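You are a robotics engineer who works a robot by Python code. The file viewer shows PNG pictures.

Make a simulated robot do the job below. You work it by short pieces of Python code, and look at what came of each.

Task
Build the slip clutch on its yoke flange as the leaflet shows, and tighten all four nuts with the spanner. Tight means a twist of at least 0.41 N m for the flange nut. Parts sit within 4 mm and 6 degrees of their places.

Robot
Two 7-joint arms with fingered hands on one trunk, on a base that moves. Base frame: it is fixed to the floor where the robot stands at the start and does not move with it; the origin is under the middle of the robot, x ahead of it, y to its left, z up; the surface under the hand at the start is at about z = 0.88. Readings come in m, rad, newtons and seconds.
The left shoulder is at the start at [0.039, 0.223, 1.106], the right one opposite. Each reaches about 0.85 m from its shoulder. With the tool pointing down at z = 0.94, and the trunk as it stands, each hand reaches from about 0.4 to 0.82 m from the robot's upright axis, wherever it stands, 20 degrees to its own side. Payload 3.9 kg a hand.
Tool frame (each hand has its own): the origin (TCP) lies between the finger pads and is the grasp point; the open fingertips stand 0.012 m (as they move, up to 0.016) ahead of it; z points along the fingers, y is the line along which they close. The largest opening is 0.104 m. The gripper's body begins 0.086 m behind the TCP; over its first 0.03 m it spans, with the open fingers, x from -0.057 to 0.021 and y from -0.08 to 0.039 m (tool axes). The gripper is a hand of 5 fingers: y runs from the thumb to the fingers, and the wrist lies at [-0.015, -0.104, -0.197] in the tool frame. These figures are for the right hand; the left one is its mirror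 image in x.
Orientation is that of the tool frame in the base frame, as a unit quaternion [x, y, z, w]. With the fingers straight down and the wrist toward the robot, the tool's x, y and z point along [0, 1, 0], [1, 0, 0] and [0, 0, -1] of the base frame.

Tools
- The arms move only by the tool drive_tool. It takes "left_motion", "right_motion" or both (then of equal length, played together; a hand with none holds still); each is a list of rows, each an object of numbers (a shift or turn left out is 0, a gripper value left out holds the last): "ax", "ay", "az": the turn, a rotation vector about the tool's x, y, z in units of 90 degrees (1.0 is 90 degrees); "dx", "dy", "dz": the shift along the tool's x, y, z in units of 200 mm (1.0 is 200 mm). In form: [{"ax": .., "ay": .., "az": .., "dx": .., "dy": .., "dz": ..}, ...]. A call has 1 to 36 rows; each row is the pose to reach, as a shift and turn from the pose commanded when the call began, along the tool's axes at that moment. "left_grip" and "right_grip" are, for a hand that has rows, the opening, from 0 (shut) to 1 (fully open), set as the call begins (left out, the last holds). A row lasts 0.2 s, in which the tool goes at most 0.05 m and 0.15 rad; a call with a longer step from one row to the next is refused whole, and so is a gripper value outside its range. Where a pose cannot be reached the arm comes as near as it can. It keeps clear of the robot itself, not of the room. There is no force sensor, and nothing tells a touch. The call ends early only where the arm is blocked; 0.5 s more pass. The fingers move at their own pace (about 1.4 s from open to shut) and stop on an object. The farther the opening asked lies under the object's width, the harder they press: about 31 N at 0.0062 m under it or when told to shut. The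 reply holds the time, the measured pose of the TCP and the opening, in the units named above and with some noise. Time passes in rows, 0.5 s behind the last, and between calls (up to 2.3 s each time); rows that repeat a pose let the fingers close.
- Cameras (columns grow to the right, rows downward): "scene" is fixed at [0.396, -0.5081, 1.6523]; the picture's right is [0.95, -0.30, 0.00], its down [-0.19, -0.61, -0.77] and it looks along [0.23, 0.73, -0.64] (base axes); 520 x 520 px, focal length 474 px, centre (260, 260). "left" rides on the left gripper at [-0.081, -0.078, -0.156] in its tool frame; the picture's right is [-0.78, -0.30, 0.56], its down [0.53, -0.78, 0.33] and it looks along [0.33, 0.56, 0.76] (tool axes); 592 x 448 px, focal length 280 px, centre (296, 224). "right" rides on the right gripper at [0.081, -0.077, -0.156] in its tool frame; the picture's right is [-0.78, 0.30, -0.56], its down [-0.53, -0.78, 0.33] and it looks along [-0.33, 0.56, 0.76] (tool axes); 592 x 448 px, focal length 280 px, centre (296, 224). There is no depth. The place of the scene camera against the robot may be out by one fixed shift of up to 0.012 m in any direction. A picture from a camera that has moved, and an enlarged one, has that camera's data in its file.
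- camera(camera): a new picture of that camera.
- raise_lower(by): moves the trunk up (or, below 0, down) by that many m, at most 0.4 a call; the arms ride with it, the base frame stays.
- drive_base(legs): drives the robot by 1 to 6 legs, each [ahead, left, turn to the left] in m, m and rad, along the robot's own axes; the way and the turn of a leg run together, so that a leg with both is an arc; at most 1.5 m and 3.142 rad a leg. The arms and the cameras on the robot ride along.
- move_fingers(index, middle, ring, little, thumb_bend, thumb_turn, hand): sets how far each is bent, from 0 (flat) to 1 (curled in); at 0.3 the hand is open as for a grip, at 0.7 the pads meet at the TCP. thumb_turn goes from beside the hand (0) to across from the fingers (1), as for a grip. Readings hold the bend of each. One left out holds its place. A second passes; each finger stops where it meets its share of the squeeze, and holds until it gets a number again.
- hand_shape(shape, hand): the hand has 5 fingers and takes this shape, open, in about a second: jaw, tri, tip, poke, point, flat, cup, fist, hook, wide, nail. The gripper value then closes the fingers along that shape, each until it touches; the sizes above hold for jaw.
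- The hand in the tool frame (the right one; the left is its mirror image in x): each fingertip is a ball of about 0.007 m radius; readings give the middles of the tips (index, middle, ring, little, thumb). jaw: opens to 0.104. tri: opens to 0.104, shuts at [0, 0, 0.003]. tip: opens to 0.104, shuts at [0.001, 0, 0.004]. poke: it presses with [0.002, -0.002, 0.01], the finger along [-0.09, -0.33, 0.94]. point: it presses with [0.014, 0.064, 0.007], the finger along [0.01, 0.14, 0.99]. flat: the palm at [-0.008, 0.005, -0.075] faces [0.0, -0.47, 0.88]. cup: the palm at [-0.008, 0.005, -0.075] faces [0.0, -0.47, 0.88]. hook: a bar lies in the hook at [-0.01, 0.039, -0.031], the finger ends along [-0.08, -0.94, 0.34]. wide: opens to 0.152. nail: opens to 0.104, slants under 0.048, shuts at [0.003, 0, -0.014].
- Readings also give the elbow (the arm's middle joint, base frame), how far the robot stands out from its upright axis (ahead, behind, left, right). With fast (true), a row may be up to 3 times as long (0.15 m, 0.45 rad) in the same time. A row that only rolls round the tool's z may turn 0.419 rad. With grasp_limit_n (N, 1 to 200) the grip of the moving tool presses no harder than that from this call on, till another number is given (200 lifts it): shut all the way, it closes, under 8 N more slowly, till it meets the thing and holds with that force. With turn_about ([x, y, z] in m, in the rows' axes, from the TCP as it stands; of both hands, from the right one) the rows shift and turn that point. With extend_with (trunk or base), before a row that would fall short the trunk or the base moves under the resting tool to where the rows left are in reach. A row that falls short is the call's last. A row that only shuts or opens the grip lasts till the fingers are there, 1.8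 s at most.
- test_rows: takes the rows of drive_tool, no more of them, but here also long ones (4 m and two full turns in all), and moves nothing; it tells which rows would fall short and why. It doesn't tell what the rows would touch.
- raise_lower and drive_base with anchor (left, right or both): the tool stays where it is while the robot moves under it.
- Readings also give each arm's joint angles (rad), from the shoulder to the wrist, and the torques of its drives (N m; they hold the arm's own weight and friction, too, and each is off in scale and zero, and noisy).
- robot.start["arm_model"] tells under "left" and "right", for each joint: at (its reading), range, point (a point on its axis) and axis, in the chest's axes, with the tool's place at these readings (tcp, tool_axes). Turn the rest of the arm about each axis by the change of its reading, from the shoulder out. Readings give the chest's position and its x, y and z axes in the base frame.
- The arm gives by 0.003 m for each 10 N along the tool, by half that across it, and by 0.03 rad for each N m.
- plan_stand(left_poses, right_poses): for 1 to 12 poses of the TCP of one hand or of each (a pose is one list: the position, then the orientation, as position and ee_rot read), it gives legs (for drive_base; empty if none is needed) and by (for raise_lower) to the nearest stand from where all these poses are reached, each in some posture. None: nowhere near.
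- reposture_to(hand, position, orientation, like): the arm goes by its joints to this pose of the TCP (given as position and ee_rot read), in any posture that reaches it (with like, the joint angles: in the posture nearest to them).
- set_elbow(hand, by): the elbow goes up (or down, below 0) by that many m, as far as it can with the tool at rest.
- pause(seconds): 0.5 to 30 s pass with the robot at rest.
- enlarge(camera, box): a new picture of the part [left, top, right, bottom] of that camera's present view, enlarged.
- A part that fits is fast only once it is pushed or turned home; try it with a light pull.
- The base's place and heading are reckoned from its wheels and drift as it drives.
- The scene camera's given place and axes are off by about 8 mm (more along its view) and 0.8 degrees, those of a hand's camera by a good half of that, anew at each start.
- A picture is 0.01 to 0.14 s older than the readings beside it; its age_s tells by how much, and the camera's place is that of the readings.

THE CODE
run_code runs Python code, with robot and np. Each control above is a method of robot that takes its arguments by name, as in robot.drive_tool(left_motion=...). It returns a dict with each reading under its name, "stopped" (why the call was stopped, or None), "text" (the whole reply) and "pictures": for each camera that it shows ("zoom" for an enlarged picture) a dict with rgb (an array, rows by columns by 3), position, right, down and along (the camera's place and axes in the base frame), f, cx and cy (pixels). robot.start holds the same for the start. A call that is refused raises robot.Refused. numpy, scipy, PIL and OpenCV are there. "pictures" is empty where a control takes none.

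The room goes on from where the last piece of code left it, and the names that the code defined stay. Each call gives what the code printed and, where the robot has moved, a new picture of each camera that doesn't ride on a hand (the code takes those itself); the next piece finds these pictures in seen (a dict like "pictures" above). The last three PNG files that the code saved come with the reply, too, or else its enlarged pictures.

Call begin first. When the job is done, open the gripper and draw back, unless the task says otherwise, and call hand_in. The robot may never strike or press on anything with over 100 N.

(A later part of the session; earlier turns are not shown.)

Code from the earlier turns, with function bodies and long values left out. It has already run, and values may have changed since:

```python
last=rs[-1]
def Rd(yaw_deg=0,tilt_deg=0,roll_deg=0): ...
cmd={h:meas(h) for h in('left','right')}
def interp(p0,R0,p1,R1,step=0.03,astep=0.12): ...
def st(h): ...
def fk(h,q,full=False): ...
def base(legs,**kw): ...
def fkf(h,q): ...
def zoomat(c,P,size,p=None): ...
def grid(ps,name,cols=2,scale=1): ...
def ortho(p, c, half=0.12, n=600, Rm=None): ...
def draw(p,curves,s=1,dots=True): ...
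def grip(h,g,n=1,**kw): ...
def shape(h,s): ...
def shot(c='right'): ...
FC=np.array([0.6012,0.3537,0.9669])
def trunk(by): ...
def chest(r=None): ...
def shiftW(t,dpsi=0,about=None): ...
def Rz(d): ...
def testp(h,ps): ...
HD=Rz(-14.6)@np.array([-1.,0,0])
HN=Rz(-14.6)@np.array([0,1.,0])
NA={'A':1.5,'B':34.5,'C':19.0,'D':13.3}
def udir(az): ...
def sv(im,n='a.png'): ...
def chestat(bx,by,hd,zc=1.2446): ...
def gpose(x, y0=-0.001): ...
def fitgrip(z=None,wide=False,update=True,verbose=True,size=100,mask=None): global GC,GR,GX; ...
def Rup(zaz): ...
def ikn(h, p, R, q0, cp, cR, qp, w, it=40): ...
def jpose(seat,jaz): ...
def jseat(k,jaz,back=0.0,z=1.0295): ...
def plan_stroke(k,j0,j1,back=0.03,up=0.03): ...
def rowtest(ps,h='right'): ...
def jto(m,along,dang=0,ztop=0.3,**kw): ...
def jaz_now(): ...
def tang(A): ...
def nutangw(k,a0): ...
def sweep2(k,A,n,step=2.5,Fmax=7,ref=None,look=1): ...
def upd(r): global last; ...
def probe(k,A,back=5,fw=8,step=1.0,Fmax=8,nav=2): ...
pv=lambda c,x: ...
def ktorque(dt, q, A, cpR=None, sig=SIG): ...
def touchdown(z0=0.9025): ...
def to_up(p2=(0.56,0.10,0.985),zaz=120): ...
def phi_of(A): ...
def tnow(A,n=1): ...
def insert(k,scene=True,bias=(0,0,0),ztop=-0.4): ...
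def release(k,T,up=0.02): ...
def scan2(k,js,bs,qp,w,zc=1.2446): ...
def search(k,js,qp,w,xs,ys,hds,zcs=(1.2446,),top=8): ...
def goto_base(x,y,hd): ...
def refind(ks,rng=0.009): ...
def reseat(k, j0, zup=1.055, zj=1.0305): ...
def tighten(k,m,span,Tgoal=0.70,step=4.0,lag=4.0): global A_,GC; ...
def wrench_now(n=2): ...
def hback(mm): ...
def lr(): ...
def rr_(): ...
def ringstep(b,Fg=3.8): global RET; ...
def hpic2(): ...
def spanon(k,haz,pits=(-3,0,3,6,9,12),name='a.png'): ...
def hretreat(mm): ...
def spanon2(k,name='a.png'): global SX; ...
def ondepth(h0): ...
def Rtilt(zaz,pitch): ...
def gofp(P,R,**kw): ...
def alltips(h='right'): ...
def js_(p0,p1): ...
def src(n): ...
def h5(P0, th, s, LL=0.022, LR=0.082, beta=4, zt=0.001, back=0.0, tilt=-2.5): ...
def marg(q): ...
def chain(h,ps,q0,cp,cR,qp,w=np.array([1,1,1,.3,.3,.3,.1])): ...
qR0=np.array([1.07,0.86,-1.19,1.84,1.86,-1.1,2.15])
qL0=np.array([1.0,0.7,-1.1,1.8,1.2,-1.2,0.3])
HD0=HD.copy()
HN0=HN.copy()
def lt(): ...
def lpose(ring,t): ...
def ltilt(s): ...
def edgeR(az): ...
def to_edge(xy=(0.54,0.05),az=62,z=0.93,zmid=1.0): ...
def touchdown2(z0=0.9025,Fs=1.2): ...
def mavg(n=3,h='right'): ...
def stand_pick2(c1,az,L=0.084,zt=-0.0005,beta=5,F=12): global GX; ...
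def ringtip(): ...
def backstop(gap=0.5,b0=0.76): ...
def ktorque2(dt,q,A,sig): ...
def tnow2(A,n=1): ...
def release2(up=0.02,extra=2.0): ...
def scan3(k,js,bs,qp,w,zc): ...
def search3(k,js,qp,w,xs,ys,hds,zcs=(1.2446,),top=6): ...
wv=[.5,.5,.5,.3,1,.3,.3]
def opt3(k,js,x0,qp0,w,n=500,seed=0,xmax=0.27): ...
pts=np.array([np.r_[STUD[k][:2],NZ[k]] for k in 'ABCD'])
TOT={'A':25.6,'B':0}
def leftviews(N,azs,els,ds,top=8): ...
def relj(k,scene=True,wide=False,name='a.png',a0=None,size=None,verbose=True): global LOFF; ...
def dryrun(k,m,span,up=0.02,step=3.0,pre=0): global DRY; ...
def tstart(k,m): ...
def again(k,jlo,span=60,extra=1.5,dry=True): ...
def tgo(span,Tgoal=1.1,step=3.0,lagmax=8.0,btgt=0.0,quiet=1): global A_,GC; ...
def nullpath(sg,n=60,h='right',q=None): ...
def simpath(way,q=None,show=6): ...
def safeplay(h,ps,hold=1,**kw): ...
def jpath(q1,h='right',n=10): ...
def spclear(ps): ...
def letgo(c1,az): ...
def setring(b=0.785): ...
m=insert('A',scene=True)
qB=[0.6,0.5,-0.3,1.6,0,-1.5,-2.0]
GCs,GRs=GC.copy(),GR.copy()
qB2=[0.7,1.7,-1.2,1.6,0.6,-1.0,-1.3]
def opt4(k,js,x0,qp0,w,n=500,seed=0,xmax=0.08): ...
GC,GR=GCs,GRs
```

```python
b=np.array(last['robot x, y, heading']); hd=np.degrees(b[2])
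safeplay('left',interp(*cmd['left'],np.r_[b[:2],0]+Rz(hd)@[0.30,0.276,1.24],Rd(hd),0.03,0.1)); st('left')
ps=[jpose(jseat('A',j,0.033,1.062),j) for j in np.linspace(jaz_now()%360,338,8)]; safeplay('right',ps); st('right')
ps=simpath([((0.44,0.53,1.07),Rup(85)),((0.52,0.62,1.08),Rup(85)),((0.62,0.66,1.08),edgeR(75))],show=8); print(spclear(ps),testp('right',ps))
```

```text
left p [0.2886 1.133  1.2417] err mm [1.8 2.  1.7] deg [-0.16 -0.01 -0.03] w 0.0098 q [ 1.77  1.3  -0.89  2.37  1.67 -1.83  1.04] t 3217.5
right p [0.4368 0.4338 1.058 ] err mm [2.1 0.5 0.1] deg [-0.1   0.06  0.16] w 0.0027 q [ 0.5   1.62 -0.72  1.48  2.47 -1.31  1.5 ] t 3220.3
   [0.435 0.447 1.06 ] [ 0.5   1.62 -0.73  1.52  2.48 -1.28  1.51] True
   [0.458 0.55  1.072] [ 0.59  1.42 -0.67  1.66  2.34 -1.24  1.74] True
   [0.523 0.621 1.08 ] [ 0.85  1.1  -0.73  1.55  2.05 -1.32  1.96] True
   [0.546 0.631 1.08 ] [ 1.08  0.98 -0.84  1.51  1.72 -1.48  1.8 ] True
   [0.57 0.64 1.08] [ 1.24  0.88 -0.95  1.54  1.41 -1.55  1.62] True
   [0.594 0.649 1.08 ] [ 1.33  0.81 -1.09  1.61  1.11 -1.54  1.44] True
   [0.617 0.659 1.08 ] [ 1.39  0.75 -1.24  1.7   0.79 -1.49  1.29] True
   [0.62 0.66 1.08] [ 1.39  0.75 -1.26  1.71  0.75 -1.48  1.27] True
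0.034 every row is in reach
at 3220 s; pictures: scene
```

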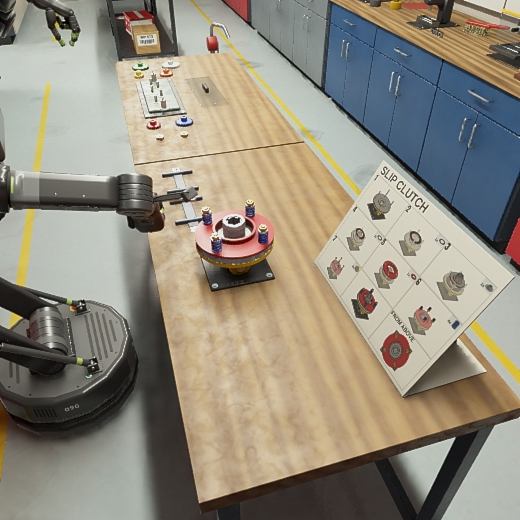

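```python
safeplay('right',ps,1); st('right'); rr_(); fitgrip(wide=True)
lg=goto_base(0.06,0.935,34); print(lg); base(lg); st('right'); rr_(); print(last['chest position'],last['trunk travel left (down, up)'])
pb,Rb_=jpose(jseat('B',225,0.05,1.085),225)
p0,R0=cmd['right']; print(pb,np.degrees(np.arctan2(R0[1,0],R0[0,0])))
way=[((0.66,0.85,1.08),edgeR(150)),((0.66,0.68,1.08),edgeR(200)),((0.68,0.58,1.09),edgeR(238)),(pb,Rb_)]
ps=simpath(way,show=7); print(spclear(ps)); print(testp('right',ps))
```

```text
right p [0.6203 0.6602 1.0782] err mm [ 0.3  0.2 -1.8] deg [-0.08 -0.12 -0.04] w 0.0027 q [ 1.39  0.76 -1.26  1.72  0.75 -1.48  1.27] t 3232.1
[0.69, 0.69, 0.77, 1.0, 0.68, 1.0] [[9.0, 9.0, 4.0], [-9.0, 8.0, 3.0], [-26.0, -8.0, -14.0], [0.0, -8.0, 2.0]]
grip L,depth,pitch,beta,roll [82.1 -1.4 -0.6  1.5  6.3] seat [82.1 -3.1  0.4] score 0.62
[[0.05454691468104478, 0.10382925454215118, 0.0], [0, 0, 0.4924119456780721]]
base [0.0574 0.9325 0.595 ]
right p [0.6717 1.0702 1.0792] err mm [0. 0. 0.] deg [0. 0. 0.] w 0.003 q [ 1.39  0.76 -1.26  1.72  0.76 -1.48  1.27] t 3234.9
[0.69, 0.69, 0.77, 1.0, 0.68, 1.0] [[9.0, 9.0, 4.0], [-9.0, 8.0, 3.0], [-26.0, -8.0, -14.0], [0.0, -8.0, 2.0]]
[0.0346, 0.9195, 1.2423] [-0.357, 0.034]
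[0.7352 0.5131 1.0809] 103.39882193503286
   [0.671 1.056 1.079] [ 1.39  0.81 -1.25  1.76  0.79 -1.44  1.21] True
   [0.665 0.953 1.08 ] [ 1.32  1.22 -1.18  1.9   1.13 -1.07  0.67] True
   [0.66 0.85 1.08] [ 1.25  1.49 -1.16  1.79  1.77 -0.93 -0.22] True
   [0.66  0.771 1.08 ] [ 1.23  1.53 -1.14  1.5   2.19 -1.24 -0.98] True
   [0.66  0.691 1.08 ] [ 1.27  1.44 -1.12  1.12  2.23 -1.72 -1.49] True
   [0.67  0.63  1.085] [ 2.02  1.19 -2.33  0.65  2.51 -2.01 -2.17] True
   [0.682 0.578 1.09 ] [ 2.22  1.2  -2.57  0.76  2.33 -2.01 -2.51] False
   [0.696 0.56  1.087] [ 2.45  1.3  -2.57  0.98  1.98 -1.81 -2.4 ] True
   [0.711 0.543 1.085] [ 2.75  1.59 -2.53  1.42  1.4  -1.74 -2.19] True
   [0.725 0.526 1.083] [ 2.72  1.84 -2.41  1.72  0.88 -1.64 -2.13] True
   [0.735 0.513 1.081] [ 2.64  1.96 -2.42  1.84  0.54 -1.46 -2.06] True
0.056
right hand would fall short: row 17, 18, 19, 20 (row 17: joint 3, 6 at its end (1 is at the shoulder); short by 0.022 m and 0.14 rad; another posture of the arm reaches the last pose; with extend_with the robot looks for a place from which the rows are in reac
at 3235 s; pictures: scene, 5645_zoom.png
```

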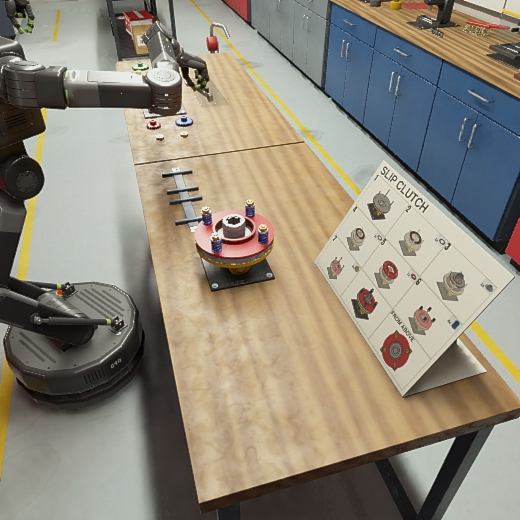

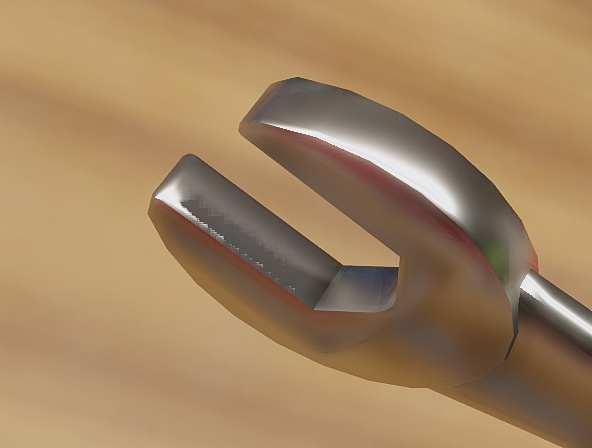

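```python
trunk(0.022); cp,cR=chest(); qp=np.array([0.75,1.85,-1.3,1.85,0.55,-0.85,-1.28])
pb,Rb_=jpose(jseat('B',220,0.05,1.085),220)
q1,ok=ikn('right',pb,Rb_,qp,cp,cR,qp,np.array(wv)); print(q1.round(2),ok)
q0=np.array(last['right_joint angles']); P=[fkf('right',q0+(q1-q0)*s)[:2] for s in np.linspace(0,1,9)]; P=[(cp+cR@p,cR@R) for p,R in P]
e0=cmd['right'][0]-P[0][0]; print('model offset',e0.round(4))
way=[(p,R) for p,R in P[1:-1]]+[(pb,Rb_)]
for p,R in way: print(p.round(3),R[:,2].round(2),R[:,0].round(2))
ps=simpath(way,show=7); print(spclear(ps)); print(testp('right',ps))
```

```text
[0.0343, 0.9198, 1.2642] [-0.379, 0.012]
[ 0.89  1.72 -1.17  1.76  0.76 -1.18 -1.56] True
model offset [-0.0018  0.0006 -0.0005]
[0.7   1.003 1.077] [ 0.17 -0.16 -0.97] [-0.4   0.89 -0.22]
[0.724 0.931 1.059] [ 0.26 -0.39 -0.88] [-0.54  0.7  -0.47]
[0.743 0.857 1.048] [ 0.35 -0.57 -0.74] [-0.64  0.44 -0.63]
[0.756 0.782 1.045] [ 0.44 -0.69 -0.57] [-0.71  0.12 -0.69]
[0.764 0.709 1.047] [ 0.54 -0.74 -0.4 ] [-0.74 -0.19 -0.64]
[0.764 0.638 1.055] [ 0.63 -0.73 -0.26] [-0.74 -0.47 -0.49]
[0.758 0.57  1.066] [ 0.72 -0.68 -0.16] [-0.69 -0.67 -0.26]
[0.744 0.506 1.081] [ 0.8  -0.6  -0.11] [-0.6  -0.8   0.01]
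   [0.675 1.059 1.097] [ 1.05  0.6  -0.75  1.72  0.49 -1.68  0.93] True
   [0.708 0.979 1.071] [ 1.04  0.78 -0.83  1.72  0.54 -1.59  0.57] True
   [0.734 0.894 1.053] [ 1.03  0.95 -0.91  1.73  0.59 -1.51  0.21] True
   [0.752 0.807 1.046] [ 1.02  1.12 -0.99  1.73  0.63 -1.44 -0.17] True
   [0.762 0.721 1.047] [ 1.01  1.28 -1.06  1.74  0.66 -1.37 -0.54] True
   [0.764 0.638 1.055] [ 0.98  1.44 -1.12  1.75  0.69 -1.3  -0.92] True
   [0.756 0.559 1.069] [ 0.95  1.6  -1.16  1.75  0.73 -1.23 -1.3 ] True
   [0.744 0.506 1.081] [ 0.91  1.72 -1.19  1.76  0.75 -1.18 -1.57] True
0.051
every row is in reach
at 3236 s; pictures: scene
```

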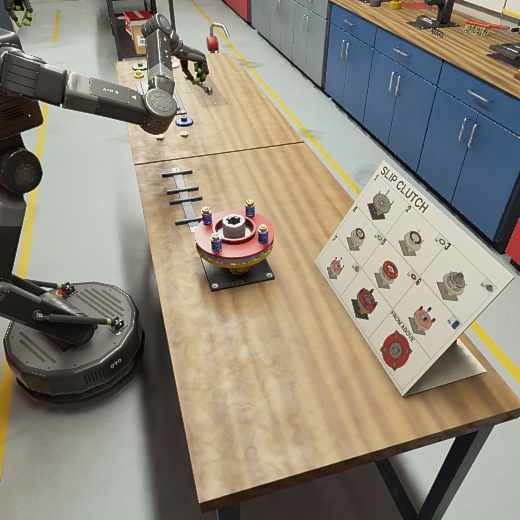

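```python
safeplay('right',ps,2); st('right'); rr_(); fitgrip(wide=True); print(last['right_elbow'],last['chest position'])
v=shot('right'); sv(draw(v,[pts],s=1.5),'b.png')
d=refind(['B'],0.014); print(d)
```

```text
right p [0.7423 0.5052 1.0815] err mm [-1.8 -0.7  0.6] deg [ 0.02 -0.03 -0.06] w 0.0029 q [ 0.86  1.72 -1.13  1.76  0.76 -1.18 -1.57] t 3247.2
[0.69, 0.69, 0.77, 1.0, 0.68, 1.0] [[9.0, 9.0, 4.0], [-9.0, 8.0, 3.0], [-26.0, -8.0, -14.0], [-0.0, -7.0, 1.0]]
grip L,depth,pitch,beta,roll [83.2  0.4 -0.1  1.8  6.8] seat [83.2 -3.9  2.7] score 0.73
[0.3565, 0.4743, 1.2883] [0.0332, 0.917, 1.2632]
nut [0.6552 0.4031 1.0293] ang 34.1 score 0.54 axis [0. 0. 1.]
B [-2.1 -4.5  0. ]
[0.0021 0.0045 0.    ]
at 3247 s; pictures: scene, b.png, a.png
```

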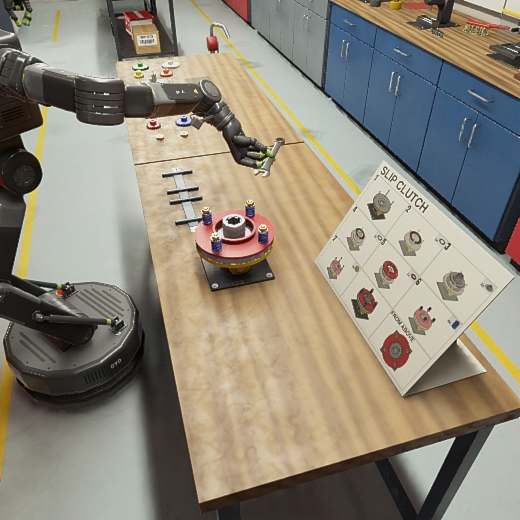

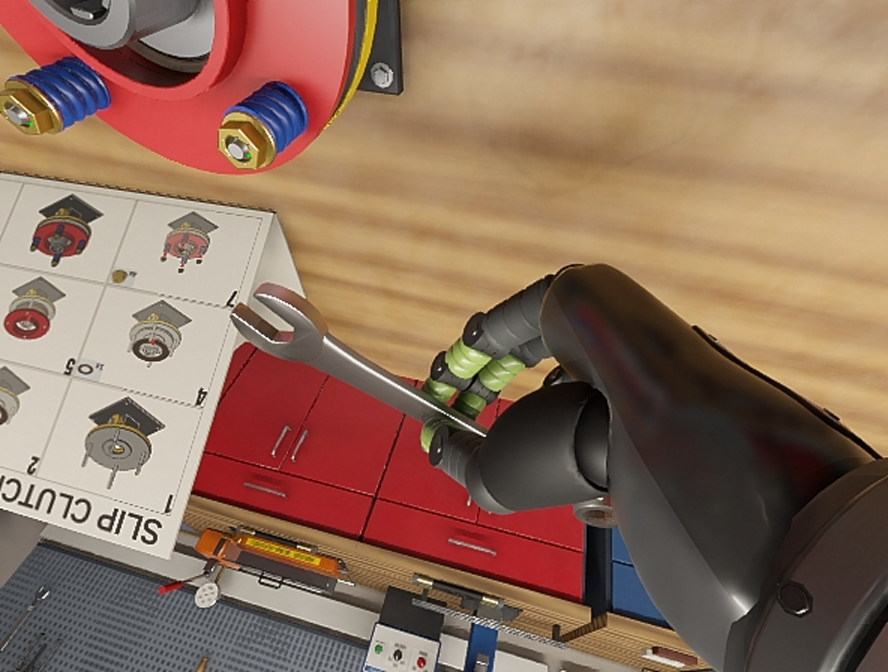

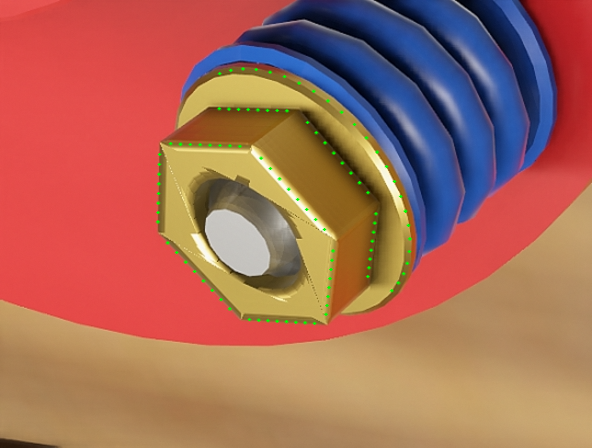

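```python
shiftW([0.0021,0.0045,0]); NA['B']=34.1; SECOND='scene'; LOFF=np.zeros(3)
for j0,j1 in ((214,175),(214,165),(245,175)):
    print(j0,j1,rowtest(plan_stroke('B',j0,j1))[:250].split('right fingertips')[0])
reseat('B',214.1); m=relj('B',wide=True); print(LOFF)
```

```text
214 175 every row is in reach

214 165 every row is in reach

245 175 every row is in reach

right p [0.7379 0.4889 1.0267] err mm [-0.4 -0.8  0.1] deg [ 0.08  0.19 -0.03] w 0.0029 q [ 0.79  1.67 -1.21  1.68  0.69 -1.12 -1.4 ] t 3250.0
grip L,depth,pitch,beta,roll [83.6  0.7 -0.8 -0.1  6.3] seat [83.6 -2.9  0.2] score 0.62
 wrist: along 32.0 lat -1.9 jaw top rel nut top 0.8 | jaw az -146.3 nut 34.3 dang 0.7 normal [-0.003 -0.005  1.   ] nut [0.6551 0.4098 1.0293]
 both : along 32.0 lat -1.7 jaw top rel nut top 1.1 | 2nd jaw az -143.0 nut 35.6 miss 0.4 ray angle 92
[ 0.0001 -0.0004  0.    ]
at 3250 s; pictures: scene, a.png
```

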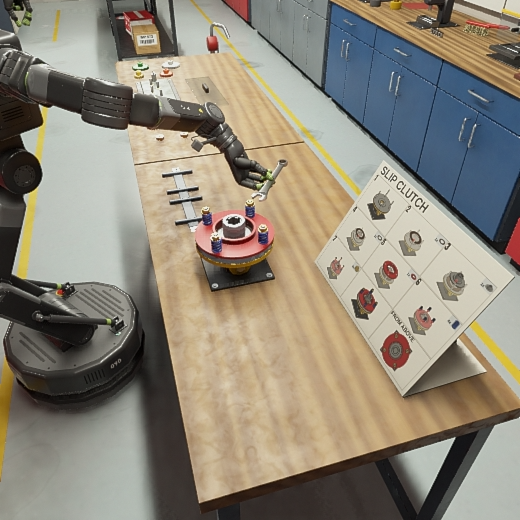

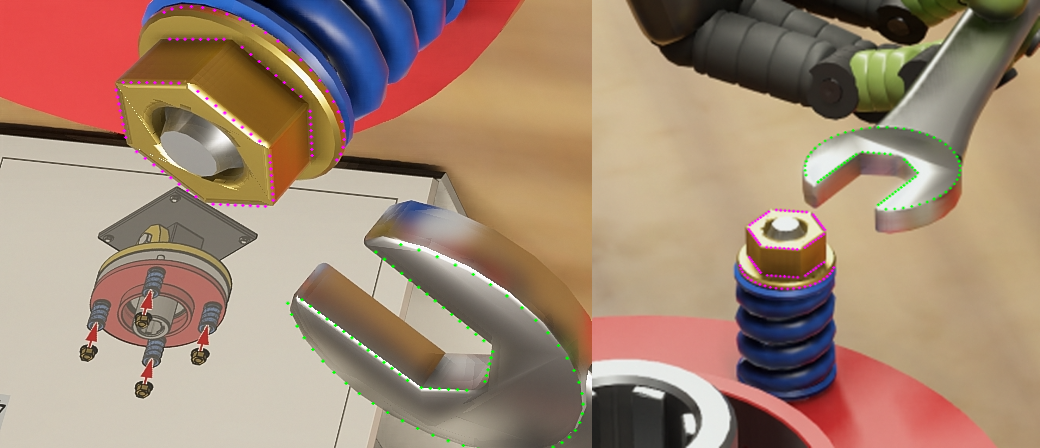

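```python
dryrun('B',m,40); m=insert('B',scene=True); print(m); rr_()
```

```text
dry 48.3 6.3 resid [0.28 0.32 0.15 0.17 0.04 0.05 0.03] q [ 0.88  1.78 -1.31  1.78  0.71 -1.12 -1.39] [ 1.02  1.33 -1.13  1.03  0.72 -1.58 -1.35] max dq 0.07 at 6.0
grip L,depth,pitch,beta,roll [83.   0.1 -0.8  2.6  7.1] seat [82.9 -2.8  3.5] score 0.6
 wrist: along 34.3 lat -5.1 jaw top rel nut top 1.0 | jaw az -143.9 nut 34.5 dang -1.7 normal [-0.02  -0.004  1.   ] nut [0.6575 0.4101 1.0293]
 both : along 34.5 lat -5.3 jaw top rel nut top 1.0 | 2nd jaw az -142.5 nut 33.4 miss 0.7 ray angle 92
grip L,depth,pitch,beta,roll [83.6  0.4 -0.6  3.5  7.8] seat [83.5 -3.2  5.1] score 0.67
 wrist: along 22.0 lat -0.9 jaw top rel nut top 0.0 | jaw az -144.0 nut 35.0 dang -1.0 normal [-0.023  0.013  1.   ] nut [0.6572 0.4081 1.0293]
 both : along 21.8 lat 0.1 jaw top rel nut top 0.6 | 2nd jaw az -143.7 nut 34.6 miss 0.1 ray angle 93
grip L,depth,pitch,beta,roll [82.7 -2.1 -1.3  3.4  7.3] seat [82.7 -2.1  2.4] score 0.59
 wrist: along 12.0 lat -2.0 jaw top rel nut top -1.4 | jaw az -145.5 nut 34.3 dang -0.2 normal [-0.033 -0.003  0.999] nut [0.6552 0.4099 1.0293]
 both : along 11.5 lat 0.2 jaw top rel nut top -0.0 | 2nd jaw az -144.9 nut 33.5 miss 0.2 ray angle 93
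  push 0.2
grip L,depth,pitch,beta,roll [84.1  0.3 -0.9  0.6  7.5] seat [84.1 -2.6  0.7] score 0.6
 wrist: along 6.1 lat 1.2 jaw top rel nut top 0.9 | jaw az -148.0 nut 33.9 dang 1.9 normal [-0.027  0.009  1.   ] nut [0.6553 0.4091 1.0293]
 both : along 6.4 lat 0.3 jaw top rel nut top 0.5 | 2nd jaw az -143.7 nut 34.6 miss 0.6 ray angle 94
  push 0.5
grip L,depth,pitch,beta,roll [83.2 -1.  -0.7  3.6  7.8] seat [83.  -2.9  3.8] score 0.59
 wrist: along 2.4 lat -1.6 jaw top rel nut top -1.2 | jaw az -145.0 nut 34.4 dang -0.6 normal [-0.031  0.007  0.999] nut [0.6563 0.4089 1.0293]
 both : along 2.2 lat 0.1 jaw top rel nut top -0.0 | 2nd jaw az -143.4 nut 35.7 miss 0.6 ray angle 94
  push 0.3
[np.float64(2.1934362234705174), np.float64(0.13262221375973873), np.float64(-0.028381375538432913), np.float64(-144.9781222929122), np.float64(34.41396262897748)]
[0.69, 0.69, 0.77, 1.0, 0.68, 1.0] [[9.0, 9.0, 4.0], [-10.0, 9.0, 4.0], [-26.0, -8.0, -14.0], [-0.0, -7.0, 1.0]]
at 3279 s; pictures: scene, t.png, a.png
```

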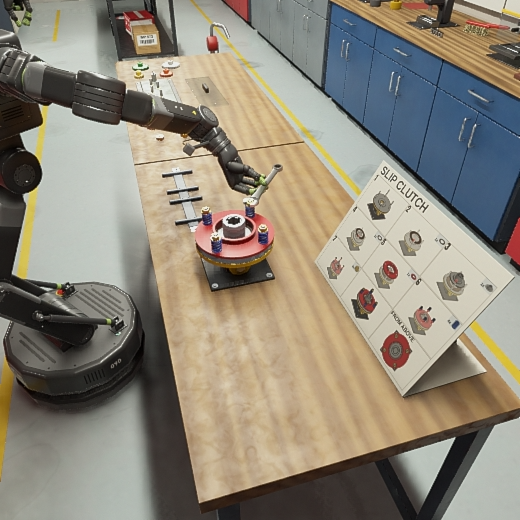

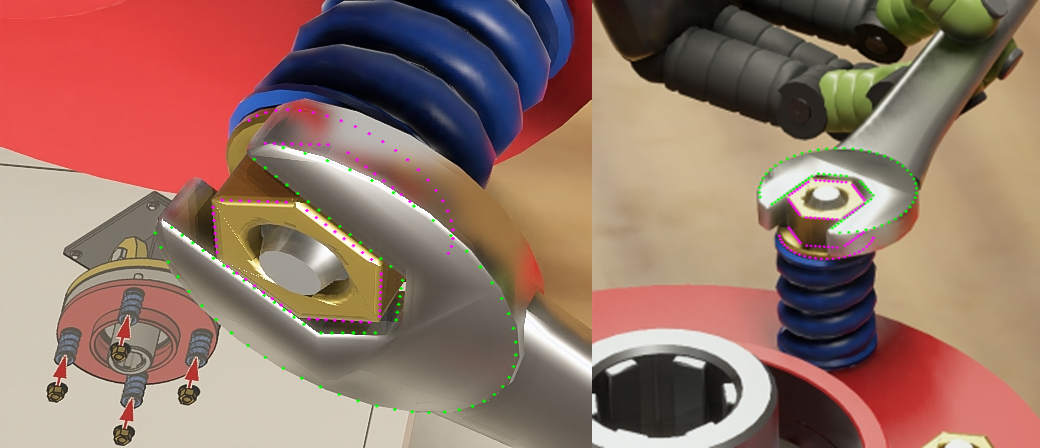

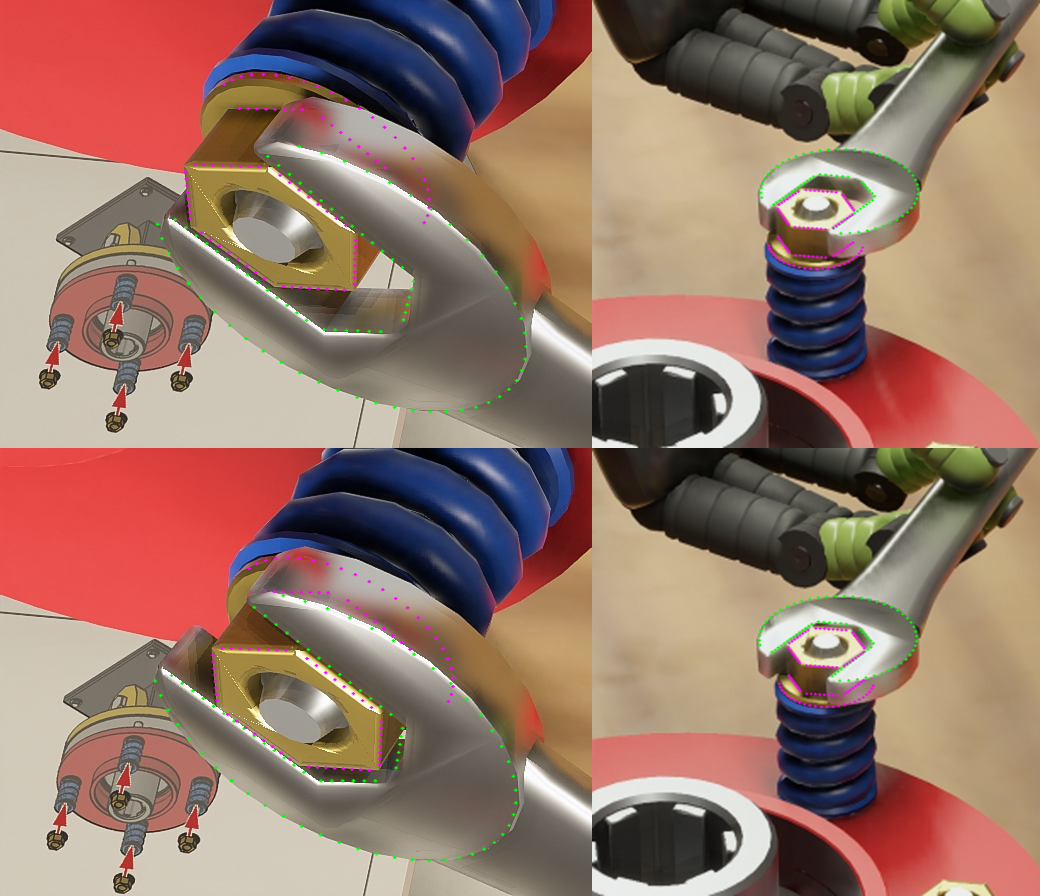

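```python
tstart('B',m); T=tgo(42,1.1,3.0,btgt=2.5,quiet=2)
```

```text
3 nut -1.3 (0.58) T 0.09+-0.10 F 1.5 w [ 1.9 -0.4 -0.3] -0.06 def -0.1 lag 0.0 db 0.0 dr 0.0 grip [82.5 -1.5 -0.4  2.   6. ] ring [ -8. -14.] y [ 9.  9. -7.]
6 nut -3.6 (0.58) T 0.15+-0.10 F 1.4 w [ 1.4 -0.1  0.3] 0.03 def 2.0 lag 0.7 db 0.0 dr 0.0 grip [84.1  0.3  0.1  2.6  6.2] ring [ -8. -14.] y [ 9.  9. -7.]
12 nut -9.4 (0.56) T 0.22+-0.10 F 2.1 w [2.3 1.2 0.1] 0.03 def 1.4 lag 1.6 db 0.0 dr -0.1 grip [81.5 -0.1 -1.2  0.1  6.3] ring [ -8. -14.] y [ 9.  9. -7.]
18 nut -16.9 (0.55) T 0.32+-0.09 F 2.6 w [ 3.3  1.4 -0.4] 0.04 def 1.7 lag 1.2 db 0.5 dr -0.6 grip [81.7  0.7 -0.4  2.9  6.7] ring [ -8. -14.] y [ 9.  9. -7.]
24 nut -21.7 (0.55) T 0.24+-0.09 F 3.3 w [ 3.  -1.1  0.3] -0.02 def 1.7 lag 0.7 db 0.5 dr -0.9 grip [83.5  0.1 -0.8  1.8  5.9] ring [ -8. -15.] y [ 9.  9. -7.]
30 nut -27.5 (0.52) T 0.47+-0.09 F 3.7 w [ 4.7  0.3 -0.9] 0.06 def -0.2 lag 1.5 db 0.5 dr -0.9 grip [82.6 -0.1 -0.2  2.2  6.5] ring [ -8. -14.] y [ 9.  9. -7.]
36 nut -33.5 (0.50) T 0.26+-0.09 F 3.2 w [ 2.6 -0.1  0.5] 0.03 def 1.9 lag 0.4 db 0.5 dr -0.9 grip [82.6  2.3 -0.2  3.1  6.9] ring [ -8. -15.] y [ 9.  9. -7.]
42 nut -39.9 (0.57) T 0.34+-0.09 F 3.0 w [ 3.3  1.4 -0.3] 0.06 def 1.4 lag 0.9 db 0.5 dr -1.0 grip [82.9 -0.4 -1.   2.5  6. ] ring [ -8. -15.] y [ 9.  9. -7.]
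END nut turned -39.9 now 54.5 T 0.36+-0.07 F 3.0 [ 3.61  1.24 -0.81  0.05 -0.06  0.04]
at 3290 s; pictures: scene, b.png
```

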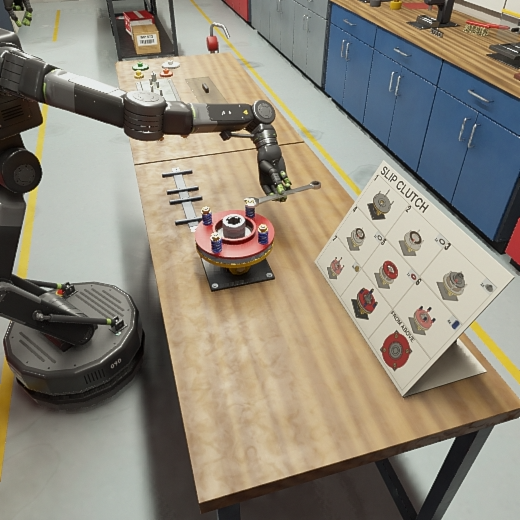

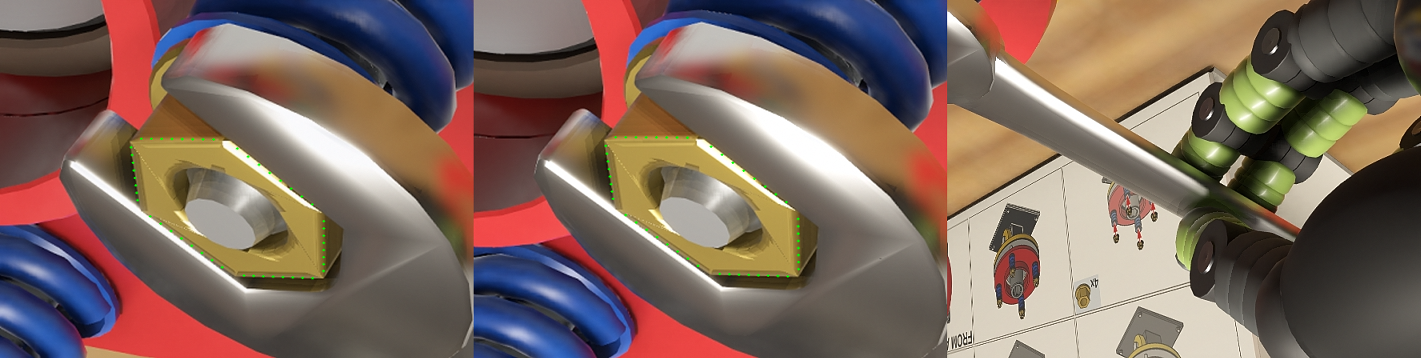

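```python
TOT['B']+=39.9
m=again('B',195); print(m)
```

```text
back 2.5 err [ 0.8 -1.   0.7]
grip L,depth,pitch,beta,roll [82.7 -0.3 -0.7  2.1  6. ] seat [82.7 -2.9  2.5] score 0.7
jaw az 173.3 nut 174.5 pull 8.1
[0.69, 0.68, 0.78, 1.0, 0.68, 1.0] [[9.0, 9.0, 4.0], [-9.0, 9.0, 5.0], [-25.0, -8.0, -15.0], [4.0, -6.0, 1.0]]
grip L,depth,pitch,beta,roll [76.8  0.8  1.5 -3.1  3.9] seat [76.6 -6.  -3.6] score 0.2
nut [0.6589 0.4076 1.0293] ang -6.8 score 0.33 axis [0. 0. 1.]
start at 233.2
right p [0.7039 0.5023 1.0287] err mm [0.9 1.5 2.1] deg [ 0.1  -0.14 -0.21] w 0.0027 q [ 0.79  1.98 -1.48  1.86  0.49 -0.44 -1.54] t 3299.6
grip L,depth,pitch,beta,roll [ 71.1   1.   -3.9 -16.6  -0.6] seat [ 68.1   0.9 -19.3] score 0.15
 wrist: along 34.4 lat 4.8 jaw top rel nut top 0.8 | jaw az -129.4 nut 49.0 dang -1.7 normal [ 0.094 -0.083  0.992] nut [0.6573 0.4079 1.0293]
 both : along 34.1 lat 5.1 jaw top rel nut top 0.7 | 2nd jaw az -128.3 nut 48.8 miss 1.0 ray angle 60
dry 66.0 6.0 resid [0.41 0.21 0.3  0.18 0.07 0.13 0.05] q [ 0.78  2.07 -1.5   1.87  0.54 -0.35 -1.59] [ 0.81  1.55 -1.09  1.36  0.79 -1.38 -1.37] max dq 0.07 at 63.0
grip L,depth,pitch,beta,roll [ 75.6   1.   -5.6 -20.5  -5.8] seat [ 70.8   3.5 -25.1] score 0.15
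 wrist: along 28.9 lat 7.0 jaw top rel nut top -2.0 | jaw az -132.9 nut 47.2 dang 0.2 normal [ 0.161 -0.148  0.976] nut [0.6542 0.4078 1.0293]
 both : along 28.8 lat 6.9 jaw top rel nut top -2.9 | 2nd jaw az -126.9 nut 47.1 miss 2.8 ray angle 60
grip L,depth,pitch,beta,roll [ 78.3   1.2  -5.7 -21.5 -13.3] seat [ 73.    3.9 -26.8] score 0.08
 wrist: along 16.8 lat 3.2 jaw top rel nut top 1.3 | jaw az -133.5 nut 47.2 dang 0.6 normal [ 0.267 -0.211  0.94 ] nut [0.6565 0.4074 1.0293]
 both : along 13.1 lat 7.4 jaw top rel nut top 5.6 | 2nd jaw az -132.1 nut 50.5 miss 0.5 ray angle 61
grip L,depth,pitch,beta,roll [ 80.5   0.7  -7.5 -18.8 -11.8] seat [ 76.1   6.6 -24.6] score 0.07
 wrist: along 24.8 lat -9.3 jaw top rel nut top -7.2 | jaw az -130.4 nut 48.5 dang -1.1 normal [ 0.241 -0.22   0.945] nut [0.6569 0.4072 1.0293]
 both : along 23.1 lat -6.8 jaw top rel nut top -4.4 | 2nd jaw az -128.2 nut 48.2 miss 1.2 ray angle 61
not aligned
[0.7, 0.71, 0.76, 1.0, 0.74, 1.0] [[9.0, 10.0, 2.0], [-9.0, 4.0, 2.0], [-26.0, -6.0, -13.0], [2.0, 2.0, -2.0]]
None
at 3329 s; pictures: scene, t.png, a.png
```

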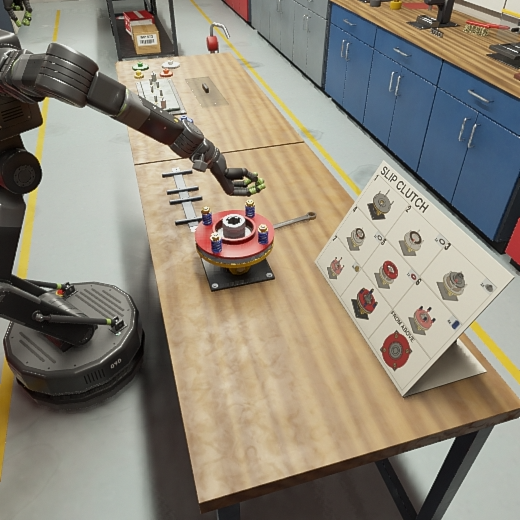

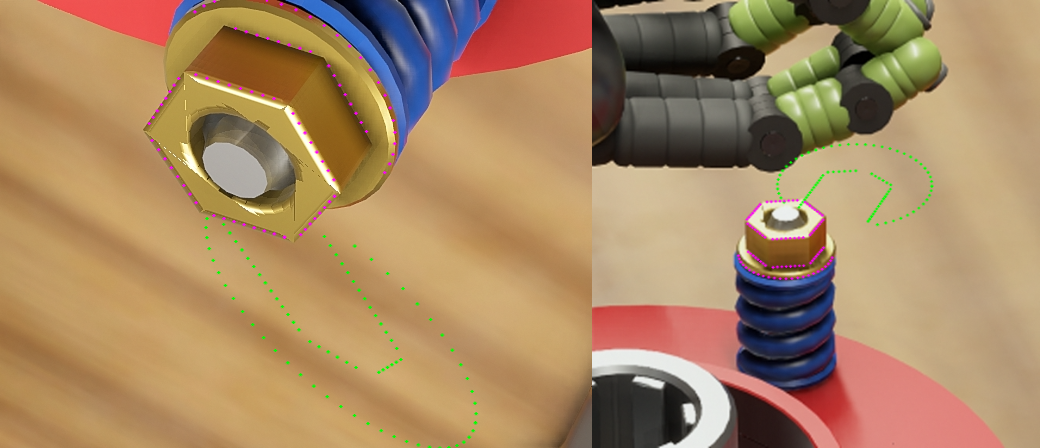

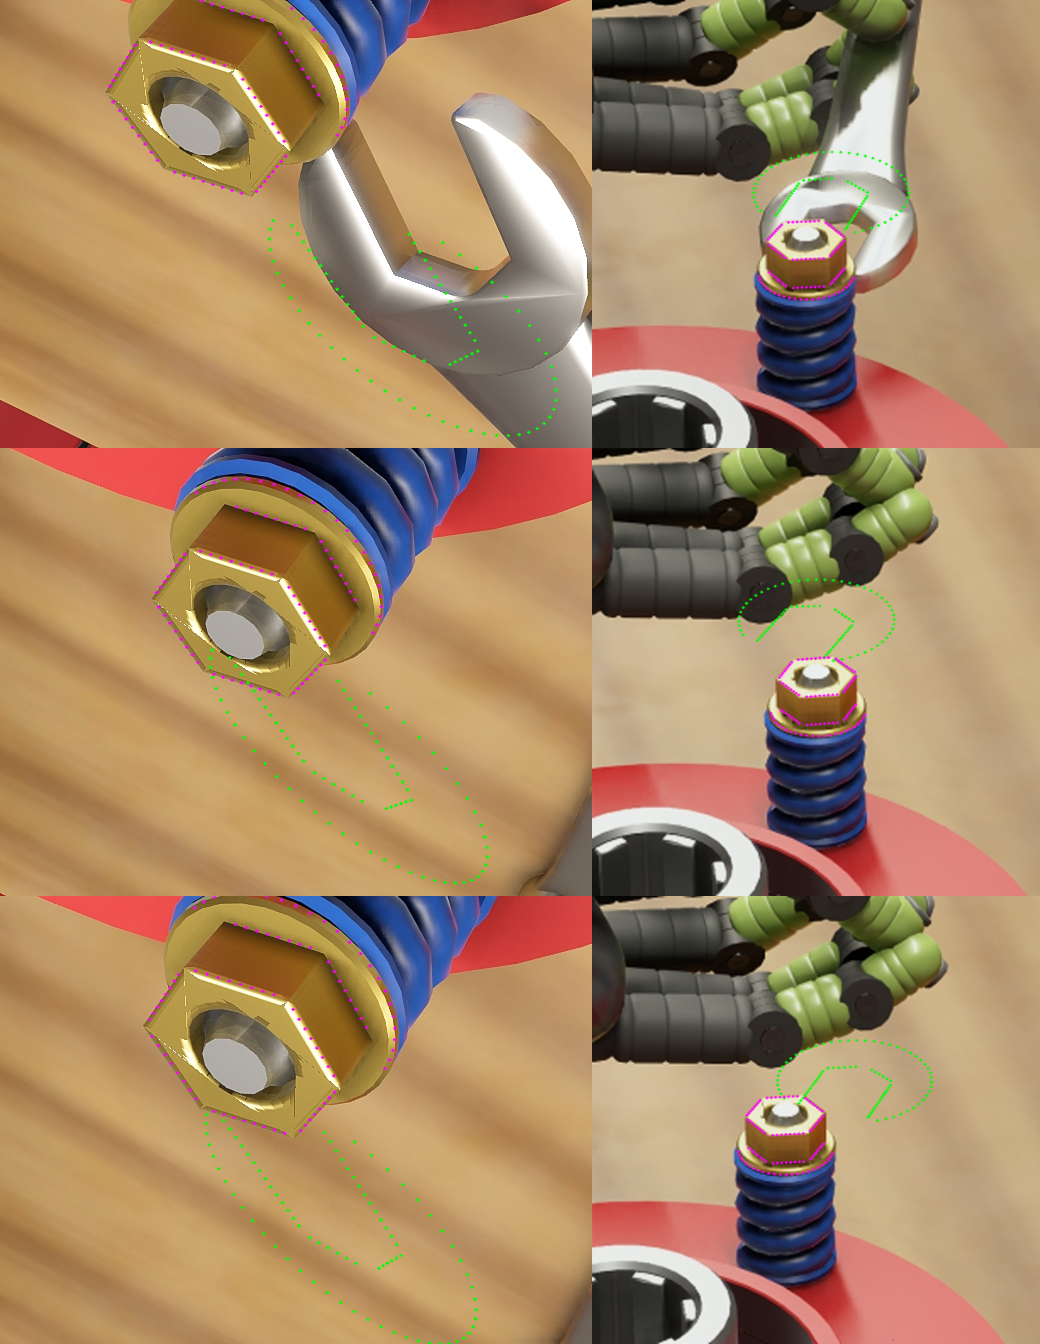

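```python
st('right'); safeplay('right',interp(*cmd['right'],cmd['right'][0]+[0.0,0.04,0.05],cmd['right'][1],0.01)); shape('right','tri'); grip('right',0.3,2); st('right')
v=shot('right'); zs=zoomat('scene',[0.70,0.46,0.92],150); zc=zoomat('scene',[0.60,0.354,0.98],110)
grid([v,zs,zc],'a.png',3)
sv(ortho(v,[0.76,0.52,0.886],0.16,640),'b.png')
```

```text
right p [0.7145 0.4925 1.0258] err mm [ 0.6 -0.5  1.4] deg [ 0.23  0.13 -0.02] w 0.0 q [ 0.71  1.96 -1.42  1.8   0.53 -0.38 -1.57] t 3329.1
right p [0.7155 0.5347 1.0746] err mm [1.6 1.7 0.2] deg [ 0.16  0.2  -0.31] w 0.0302 q [ 0.65  2.03 -1.22  1.93  0.73 -0.51 -1.69] t 3333.7
at 3334 s; pictures: scene, a.png, b.png
```

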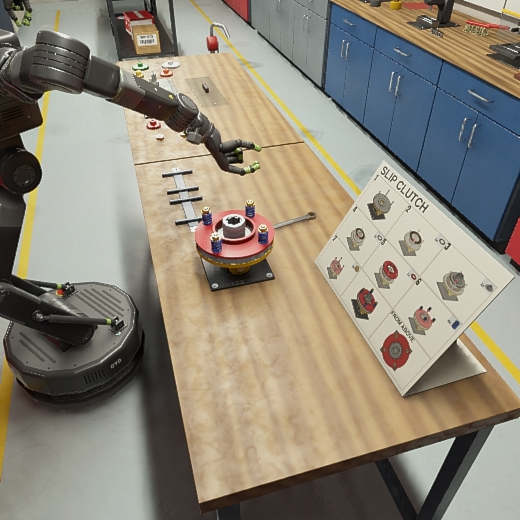

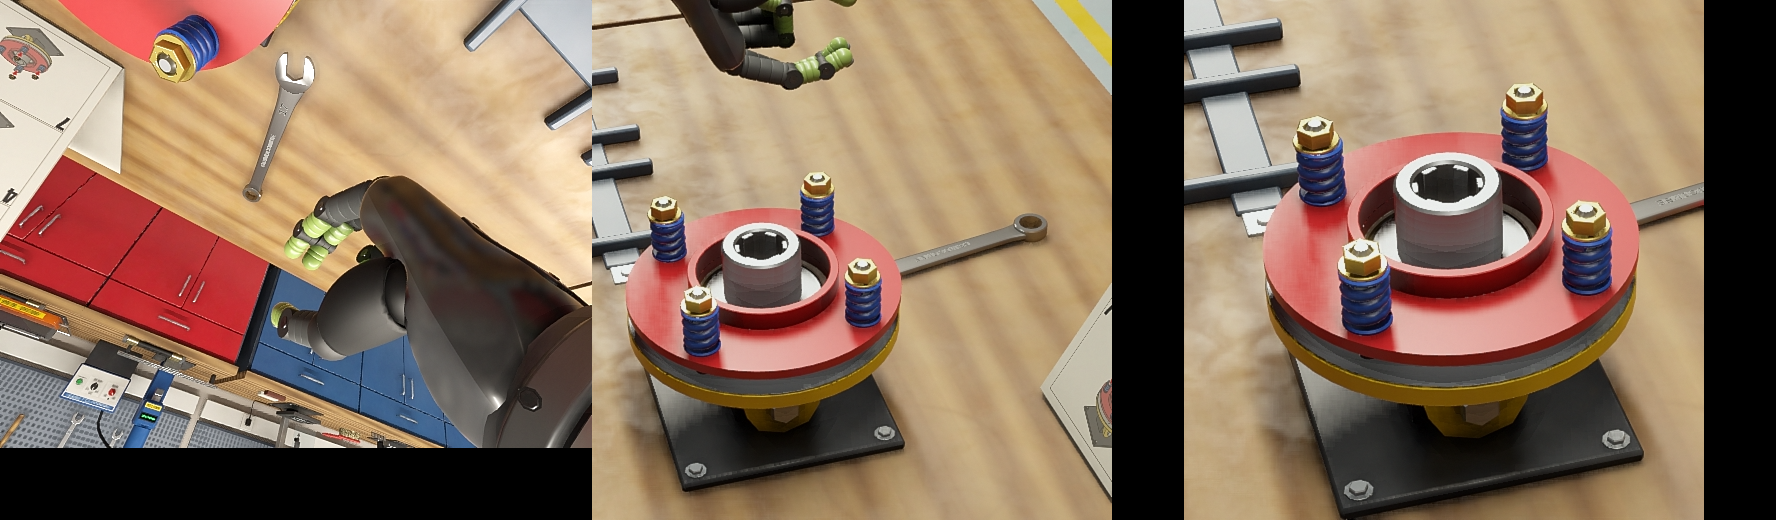

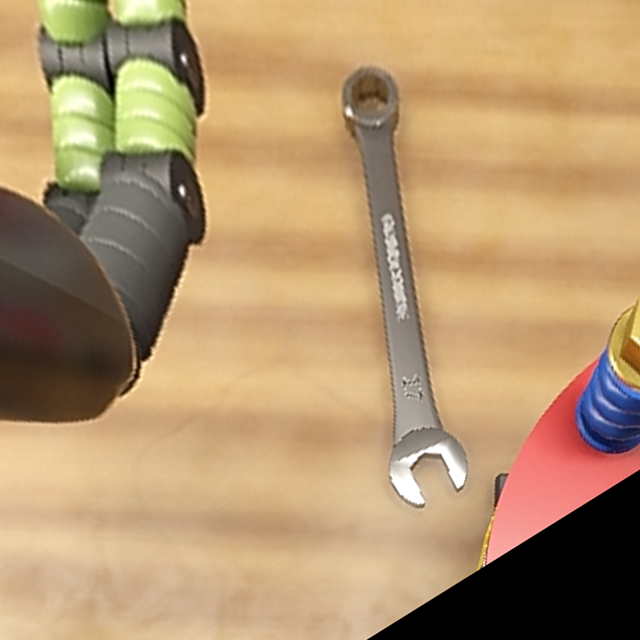

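```python
HD[:]=HD0; HN[:]=HN0; TOT['B']+=6; NA['B']=48.
def armclear(h,q,cp,cR):
    p,R,P=fk(h,q,True); P=[cp+cR@x for x in P]; p=cp+cR@p; R=cR@R
    S=np.vstack([np.linspace(P[3],P[5],8),np.linspace(P[5],p-0.04*R[:,2],5),[p+R@[0.081 if h=='right' else -0.081,-0.077,-0.156]]])
    r=np.linalg.norm(S[:,:2]-FC[:2],axis=1); return (np.hypot(np.maximum(r-0.094,0),np.maximum(S[:,2]-1.031,0))-0.055).min()
qN=np.array([1.2,0.7,-1.2,1.6,0.5,-1.4,0.5]); out=[]
for th in (20,35,50):
  for P0_ in ((0.63,0.72),(0.63,0.80),(0.66,0.86)):
    if P0_[1]+0.2*np.sin(np.radians(th))>0.98: continue
    for bx,by in ((0.2,0.6),(0.2,0.68),(0.14,0.7),(0.14,0.78),(0.1,0.85)):
      for hd in (-10,5,20):
        cp,cR=chestat(bx,by,hd); cen=np.r_[P0_,0.876]+0.106*udir(th)
        Np=[(np.array([0.765,0.478,0.876]),Rd(-81,-2.5)),(np.array([0.72,0.62,0.92]),Rd(0,-2.5)),(cen+[0,0,0.03],Rd(70,-2.5)),(cen,Rd(th+90,-2.5))]
        Lp=[h5(P0_,th,s,LL=0.031)[0] for s in (0,25,50)]; Rp=[h5(P0_,th,50,back=0.07)[1],h5(P0_,th,50)[1]]
        mL,QL=chain('left',Lp,qL0,cp,cR,qL0); mR,QR=chain('right',Rp,qR0,cp,cR,qR0); mN,QN=chain('right',Np,qN+[0,0,0,0,0,0,1.5],cp,cR,qN,np.array([1,1,1,.3,.3,.3,0.01]))
        cl=min(armclear('right',q,cp,cR) for q in QR)
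        out.append((min(mL,mR,mN,cl*6),mL,mR,mN,cl,th,P0_,bx,by,hd,QR[0].round(1),QN[-1].round(1)))
out.sort(key=lambda t:-t[0])
for o in out[:12]: print(*np.round(o[1:5],2),*o[5:])
print('best without the nail place'); out.sort(key=lambda t:-min(t[1],t[2],t[4]*6))
for o in out[:6]: print(*np.round(o[1:5],2),*o[5:])
```

```text
0.23 0.1 0.21 0.01 50 (0.63, 0.72) 0.14 0.78 20 [ 1.1  0.6 -1.2  0.4  2.5 -1.6  0.3] [ 1.2  0.3 -1.2  0.6  1.8 -1.6 -1.9]
0.58 0.36 0.07 -0.02 50 (0.63, 0.72) 0.2 0.68 20 [ 1.   0.7 -1.2  1.   2.5 -1.2  0.5] [ 1.1  0.2 -1.2  0.8  1.8 -1.5 -1.7]
0.31 0.41 0.07 -0.02 35 (0.63, 0.8) 0.2 0.68 20 [ 0.9  0.8 -1.2  1.3  2.5 -0.7  0.7] [ 1.2  0.1 -1.2  0.6  1.7 -1.3 -1.5]
0.36 0.26 0.07 -0.03 35 (0.63, 0.72) 0.2 0.68 20 [ 0.9  0.9 -1.2  1.4  2.6 -0.8  0.5] [ 1.1  0.4 -1.2  1.   1.8 -1.3 -1.4]
0.42 0.49 0.11 -0.06 20 (0.63, 0.72) 0.2 0.68 5 [ 0.9  0.7 -1.2  1.4  2.4 -0.6  0.7] [ 1.1  0.1 -1.2  0.7  1.7 -1.3 -1.4]
0.31 0.5 -1.0 -0.06 20 (0.63, 0.72) 0.2 0.6 -10 [ 1.   0.2 -1.3  1.1  2.2 -0.7  0.8] [ 1.2 -0.3 -1.2  0.3  1.6 -1.3 -1.5]
0.4 0.68 -1.0 -0.06 20 (0.63, 0.72) 0.2 0.6 5 [ 0.9  0.6 -1.3  1.4  2.2 -0.5  0.9] [ 1.2 -0.2 -1.1  0.5  1.7 -1.2 -1.4]
-1.0 0.51 -1.0 -0.06 20 (0.63, 0.72) 0.2 0.6 20 [ 0.8  0.9 -1.3  1.6  2.4 -0.3  0.8] [ 1.1  0.6 -1.3  1.4  0.7 -2.   2.4]
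0.35 0.57 -1.0 -0.06 20 (0.63, 0.72) 0.2 0.68 -10 [ 1.   0.4 -1.3  1.1  2.3 -0.8  0.7] [ 1.3 -0.4 -1.1  0.   1.7 -1.4 -1.8]
-1.0 0.12 0.07 -0.05 20 (0.63, 0.72) 0.2 0.68 20 [ 0.8  1.1 -1.3  1.7  2.7 -0.4  0.5] [ 1.1  0.5 -1.2  1.1  1.8 -1.1 -1.2]
0.41 0.24 -1.0 -0.05 20 (0.63, 0.72) 0.14 0.7 -10 [ 1.1  0.2 -1.2  0.6  2.4 -1.   0.5] [ 1.3 -0.3 -1.3  0.1  0.4 -1.4  1.8]
-1.0 0.42 -1.0 -0.06 20 (0.63, 0.72) 0.14 0.7 5 [ 1.   0.6 -1.2  1.1  2.4 -0.8  0.6] [ 1.3 -0.2 -1.1  0.1  1.8 -1.4 -1.8]
best without the nail place
0.34 0.16 -1.0 0.03 35 (0.63, 0.8) 0.14 0.78 5 [ 1.1  0.3 -1.2  0.5  2.4 -1.3  0.4] [ 1.2 -0.1 -1.1  0.3  1.7 -1.5 -1.8]
0.3 0.13 -1.0 0.04 50 (0.63, 0.8) 0.14 0.78 20 [ 1.1  0.5 -1.2  0.5  2.5 -1.5  0.3] [ 1.2  0.1 -1.1  0.4  1.7 -1.6 -1.9]
0.41 0.23 -1.0 0.02 35 (0.66, 0.86) 0.2 0.68 5 [ 1.1  0.1 -1.2  0.6  2.3 -1.   0.6] [ 1.2 -0.3 -1.1  0.3  1.6 -1.3 -1.6]
0.32 0.11 -1.0 0.02 35 (0.63, 0.8) 0.14 0.7 5 [ 1.1  0.2 -1.2  0.5  2.4 -1.2  0.5] [ 1.2 -0.2 -1.1  0.4  1.7 -1.4 -1.7]
0.41 0.24 -1.0 0.01 20 (0.63, 0.8) 0.14 0.78 -10 [ 1.1  0.2 -1.2  0.6  2.4 -1.   0.5] [ 1.2 -0.  -1.2  0.4  0.4 -1.5  1.8]
0.24 0.1 -1.0 0.01 35 (0.63, 0.8) 0.2 0.68 -10 [ 1.1 -0.1 -1.2  0.4  2.3 -1.2  0.5] [ 1.2 -0.3 -1.2  0.3  1.6 -1.4 -1.6]
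at 3334 s; pictures: none, as the robot has not moved
```

```python
cp,cR=chest(); qN=np.array([1.1,0.9,-1.1,1.4,0.5,-1.2,2.0])
for zz in (0.876,0.95):
    q,ok=ikn('right',np.array([0.765,0.478,zz]),Rd(-81,-2.5),qN,cp,cR,qN,np.array([1,1,1,.3,.3,.3,.01])); print(q.round(2),ok,round(marg(q),2),'clear',round(armclear('right',q,cp,cR),3))
pt=np.array([0.72,0.66,1.08]); q1,ok=ikn('right',pt,Rd(-50,-2.5),qN,cp,cR,qN,np.array([1,1,1,.3,.3,.3,.01])); print(q1.round(2),ok); jpath(q1)
```

```text
[ 0.86  1.2  -1.19  0.8   0.87 -1.27  1.8 ] True 0.35 clear 0.058
[ 0.96  1.32 -1.16  0.97  0.86 -1.42  1.76] True 0.47 clear 0.058
[ 1.12  1.44 -1.05  1.73  0.83 -1.74  1.64] True
   [0.715 0.534 1.075] z [ 0.98 -0.12 -0.12] y [-0.12  0.02 -0.99]
   [0.719 0.524 1.071] z [ 0.91 -0.38 -0.14] y [-0.03  0.27 -0.96]
   [0.718 0.52  1.065] z [ 0.78 -0.6  -0.2 ] y [ 0.13  0.46 -0.88]
   [0.715 0.523 1.059] z [ 0.59 -0.75 -0.3 ] y [ 0.34  0.58 -0.74]
   [0.711 0.533 1.053] z [ 0.39 -0.81 -0.43] y [ 0.57  0.58 -0.58]
   [0.707 0.548 1.049] z [ 0.2  -0.79 -0.58] y [ 0.78  0.49 -0.4 ]
   [0.705 0.569 1.048] z [ 0.04 -0.7  -0.72] y [ 0.93  0.29 -0.23]
   [0.706 0.592 1.05 ] z [-0.06 -0.54 -0.84] y [ 0.99  0.04 -0.09]
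   [0.709 0.617 1.056] z [-0.09 -0.36 -0.93] y [ 0.97 -0.25  0.  ]
   [0.714 0.64  1.066] z [-0.06 -0.18 -0.98] y [ 0.85 -0.53  0.05]
   [0.72 0.66 1.08] z [ 0.03 -0.03 -1.  ] y [ 0.64 -0.77  0.04]
at 3334 s; pictures: none, as the robot has not moved
```

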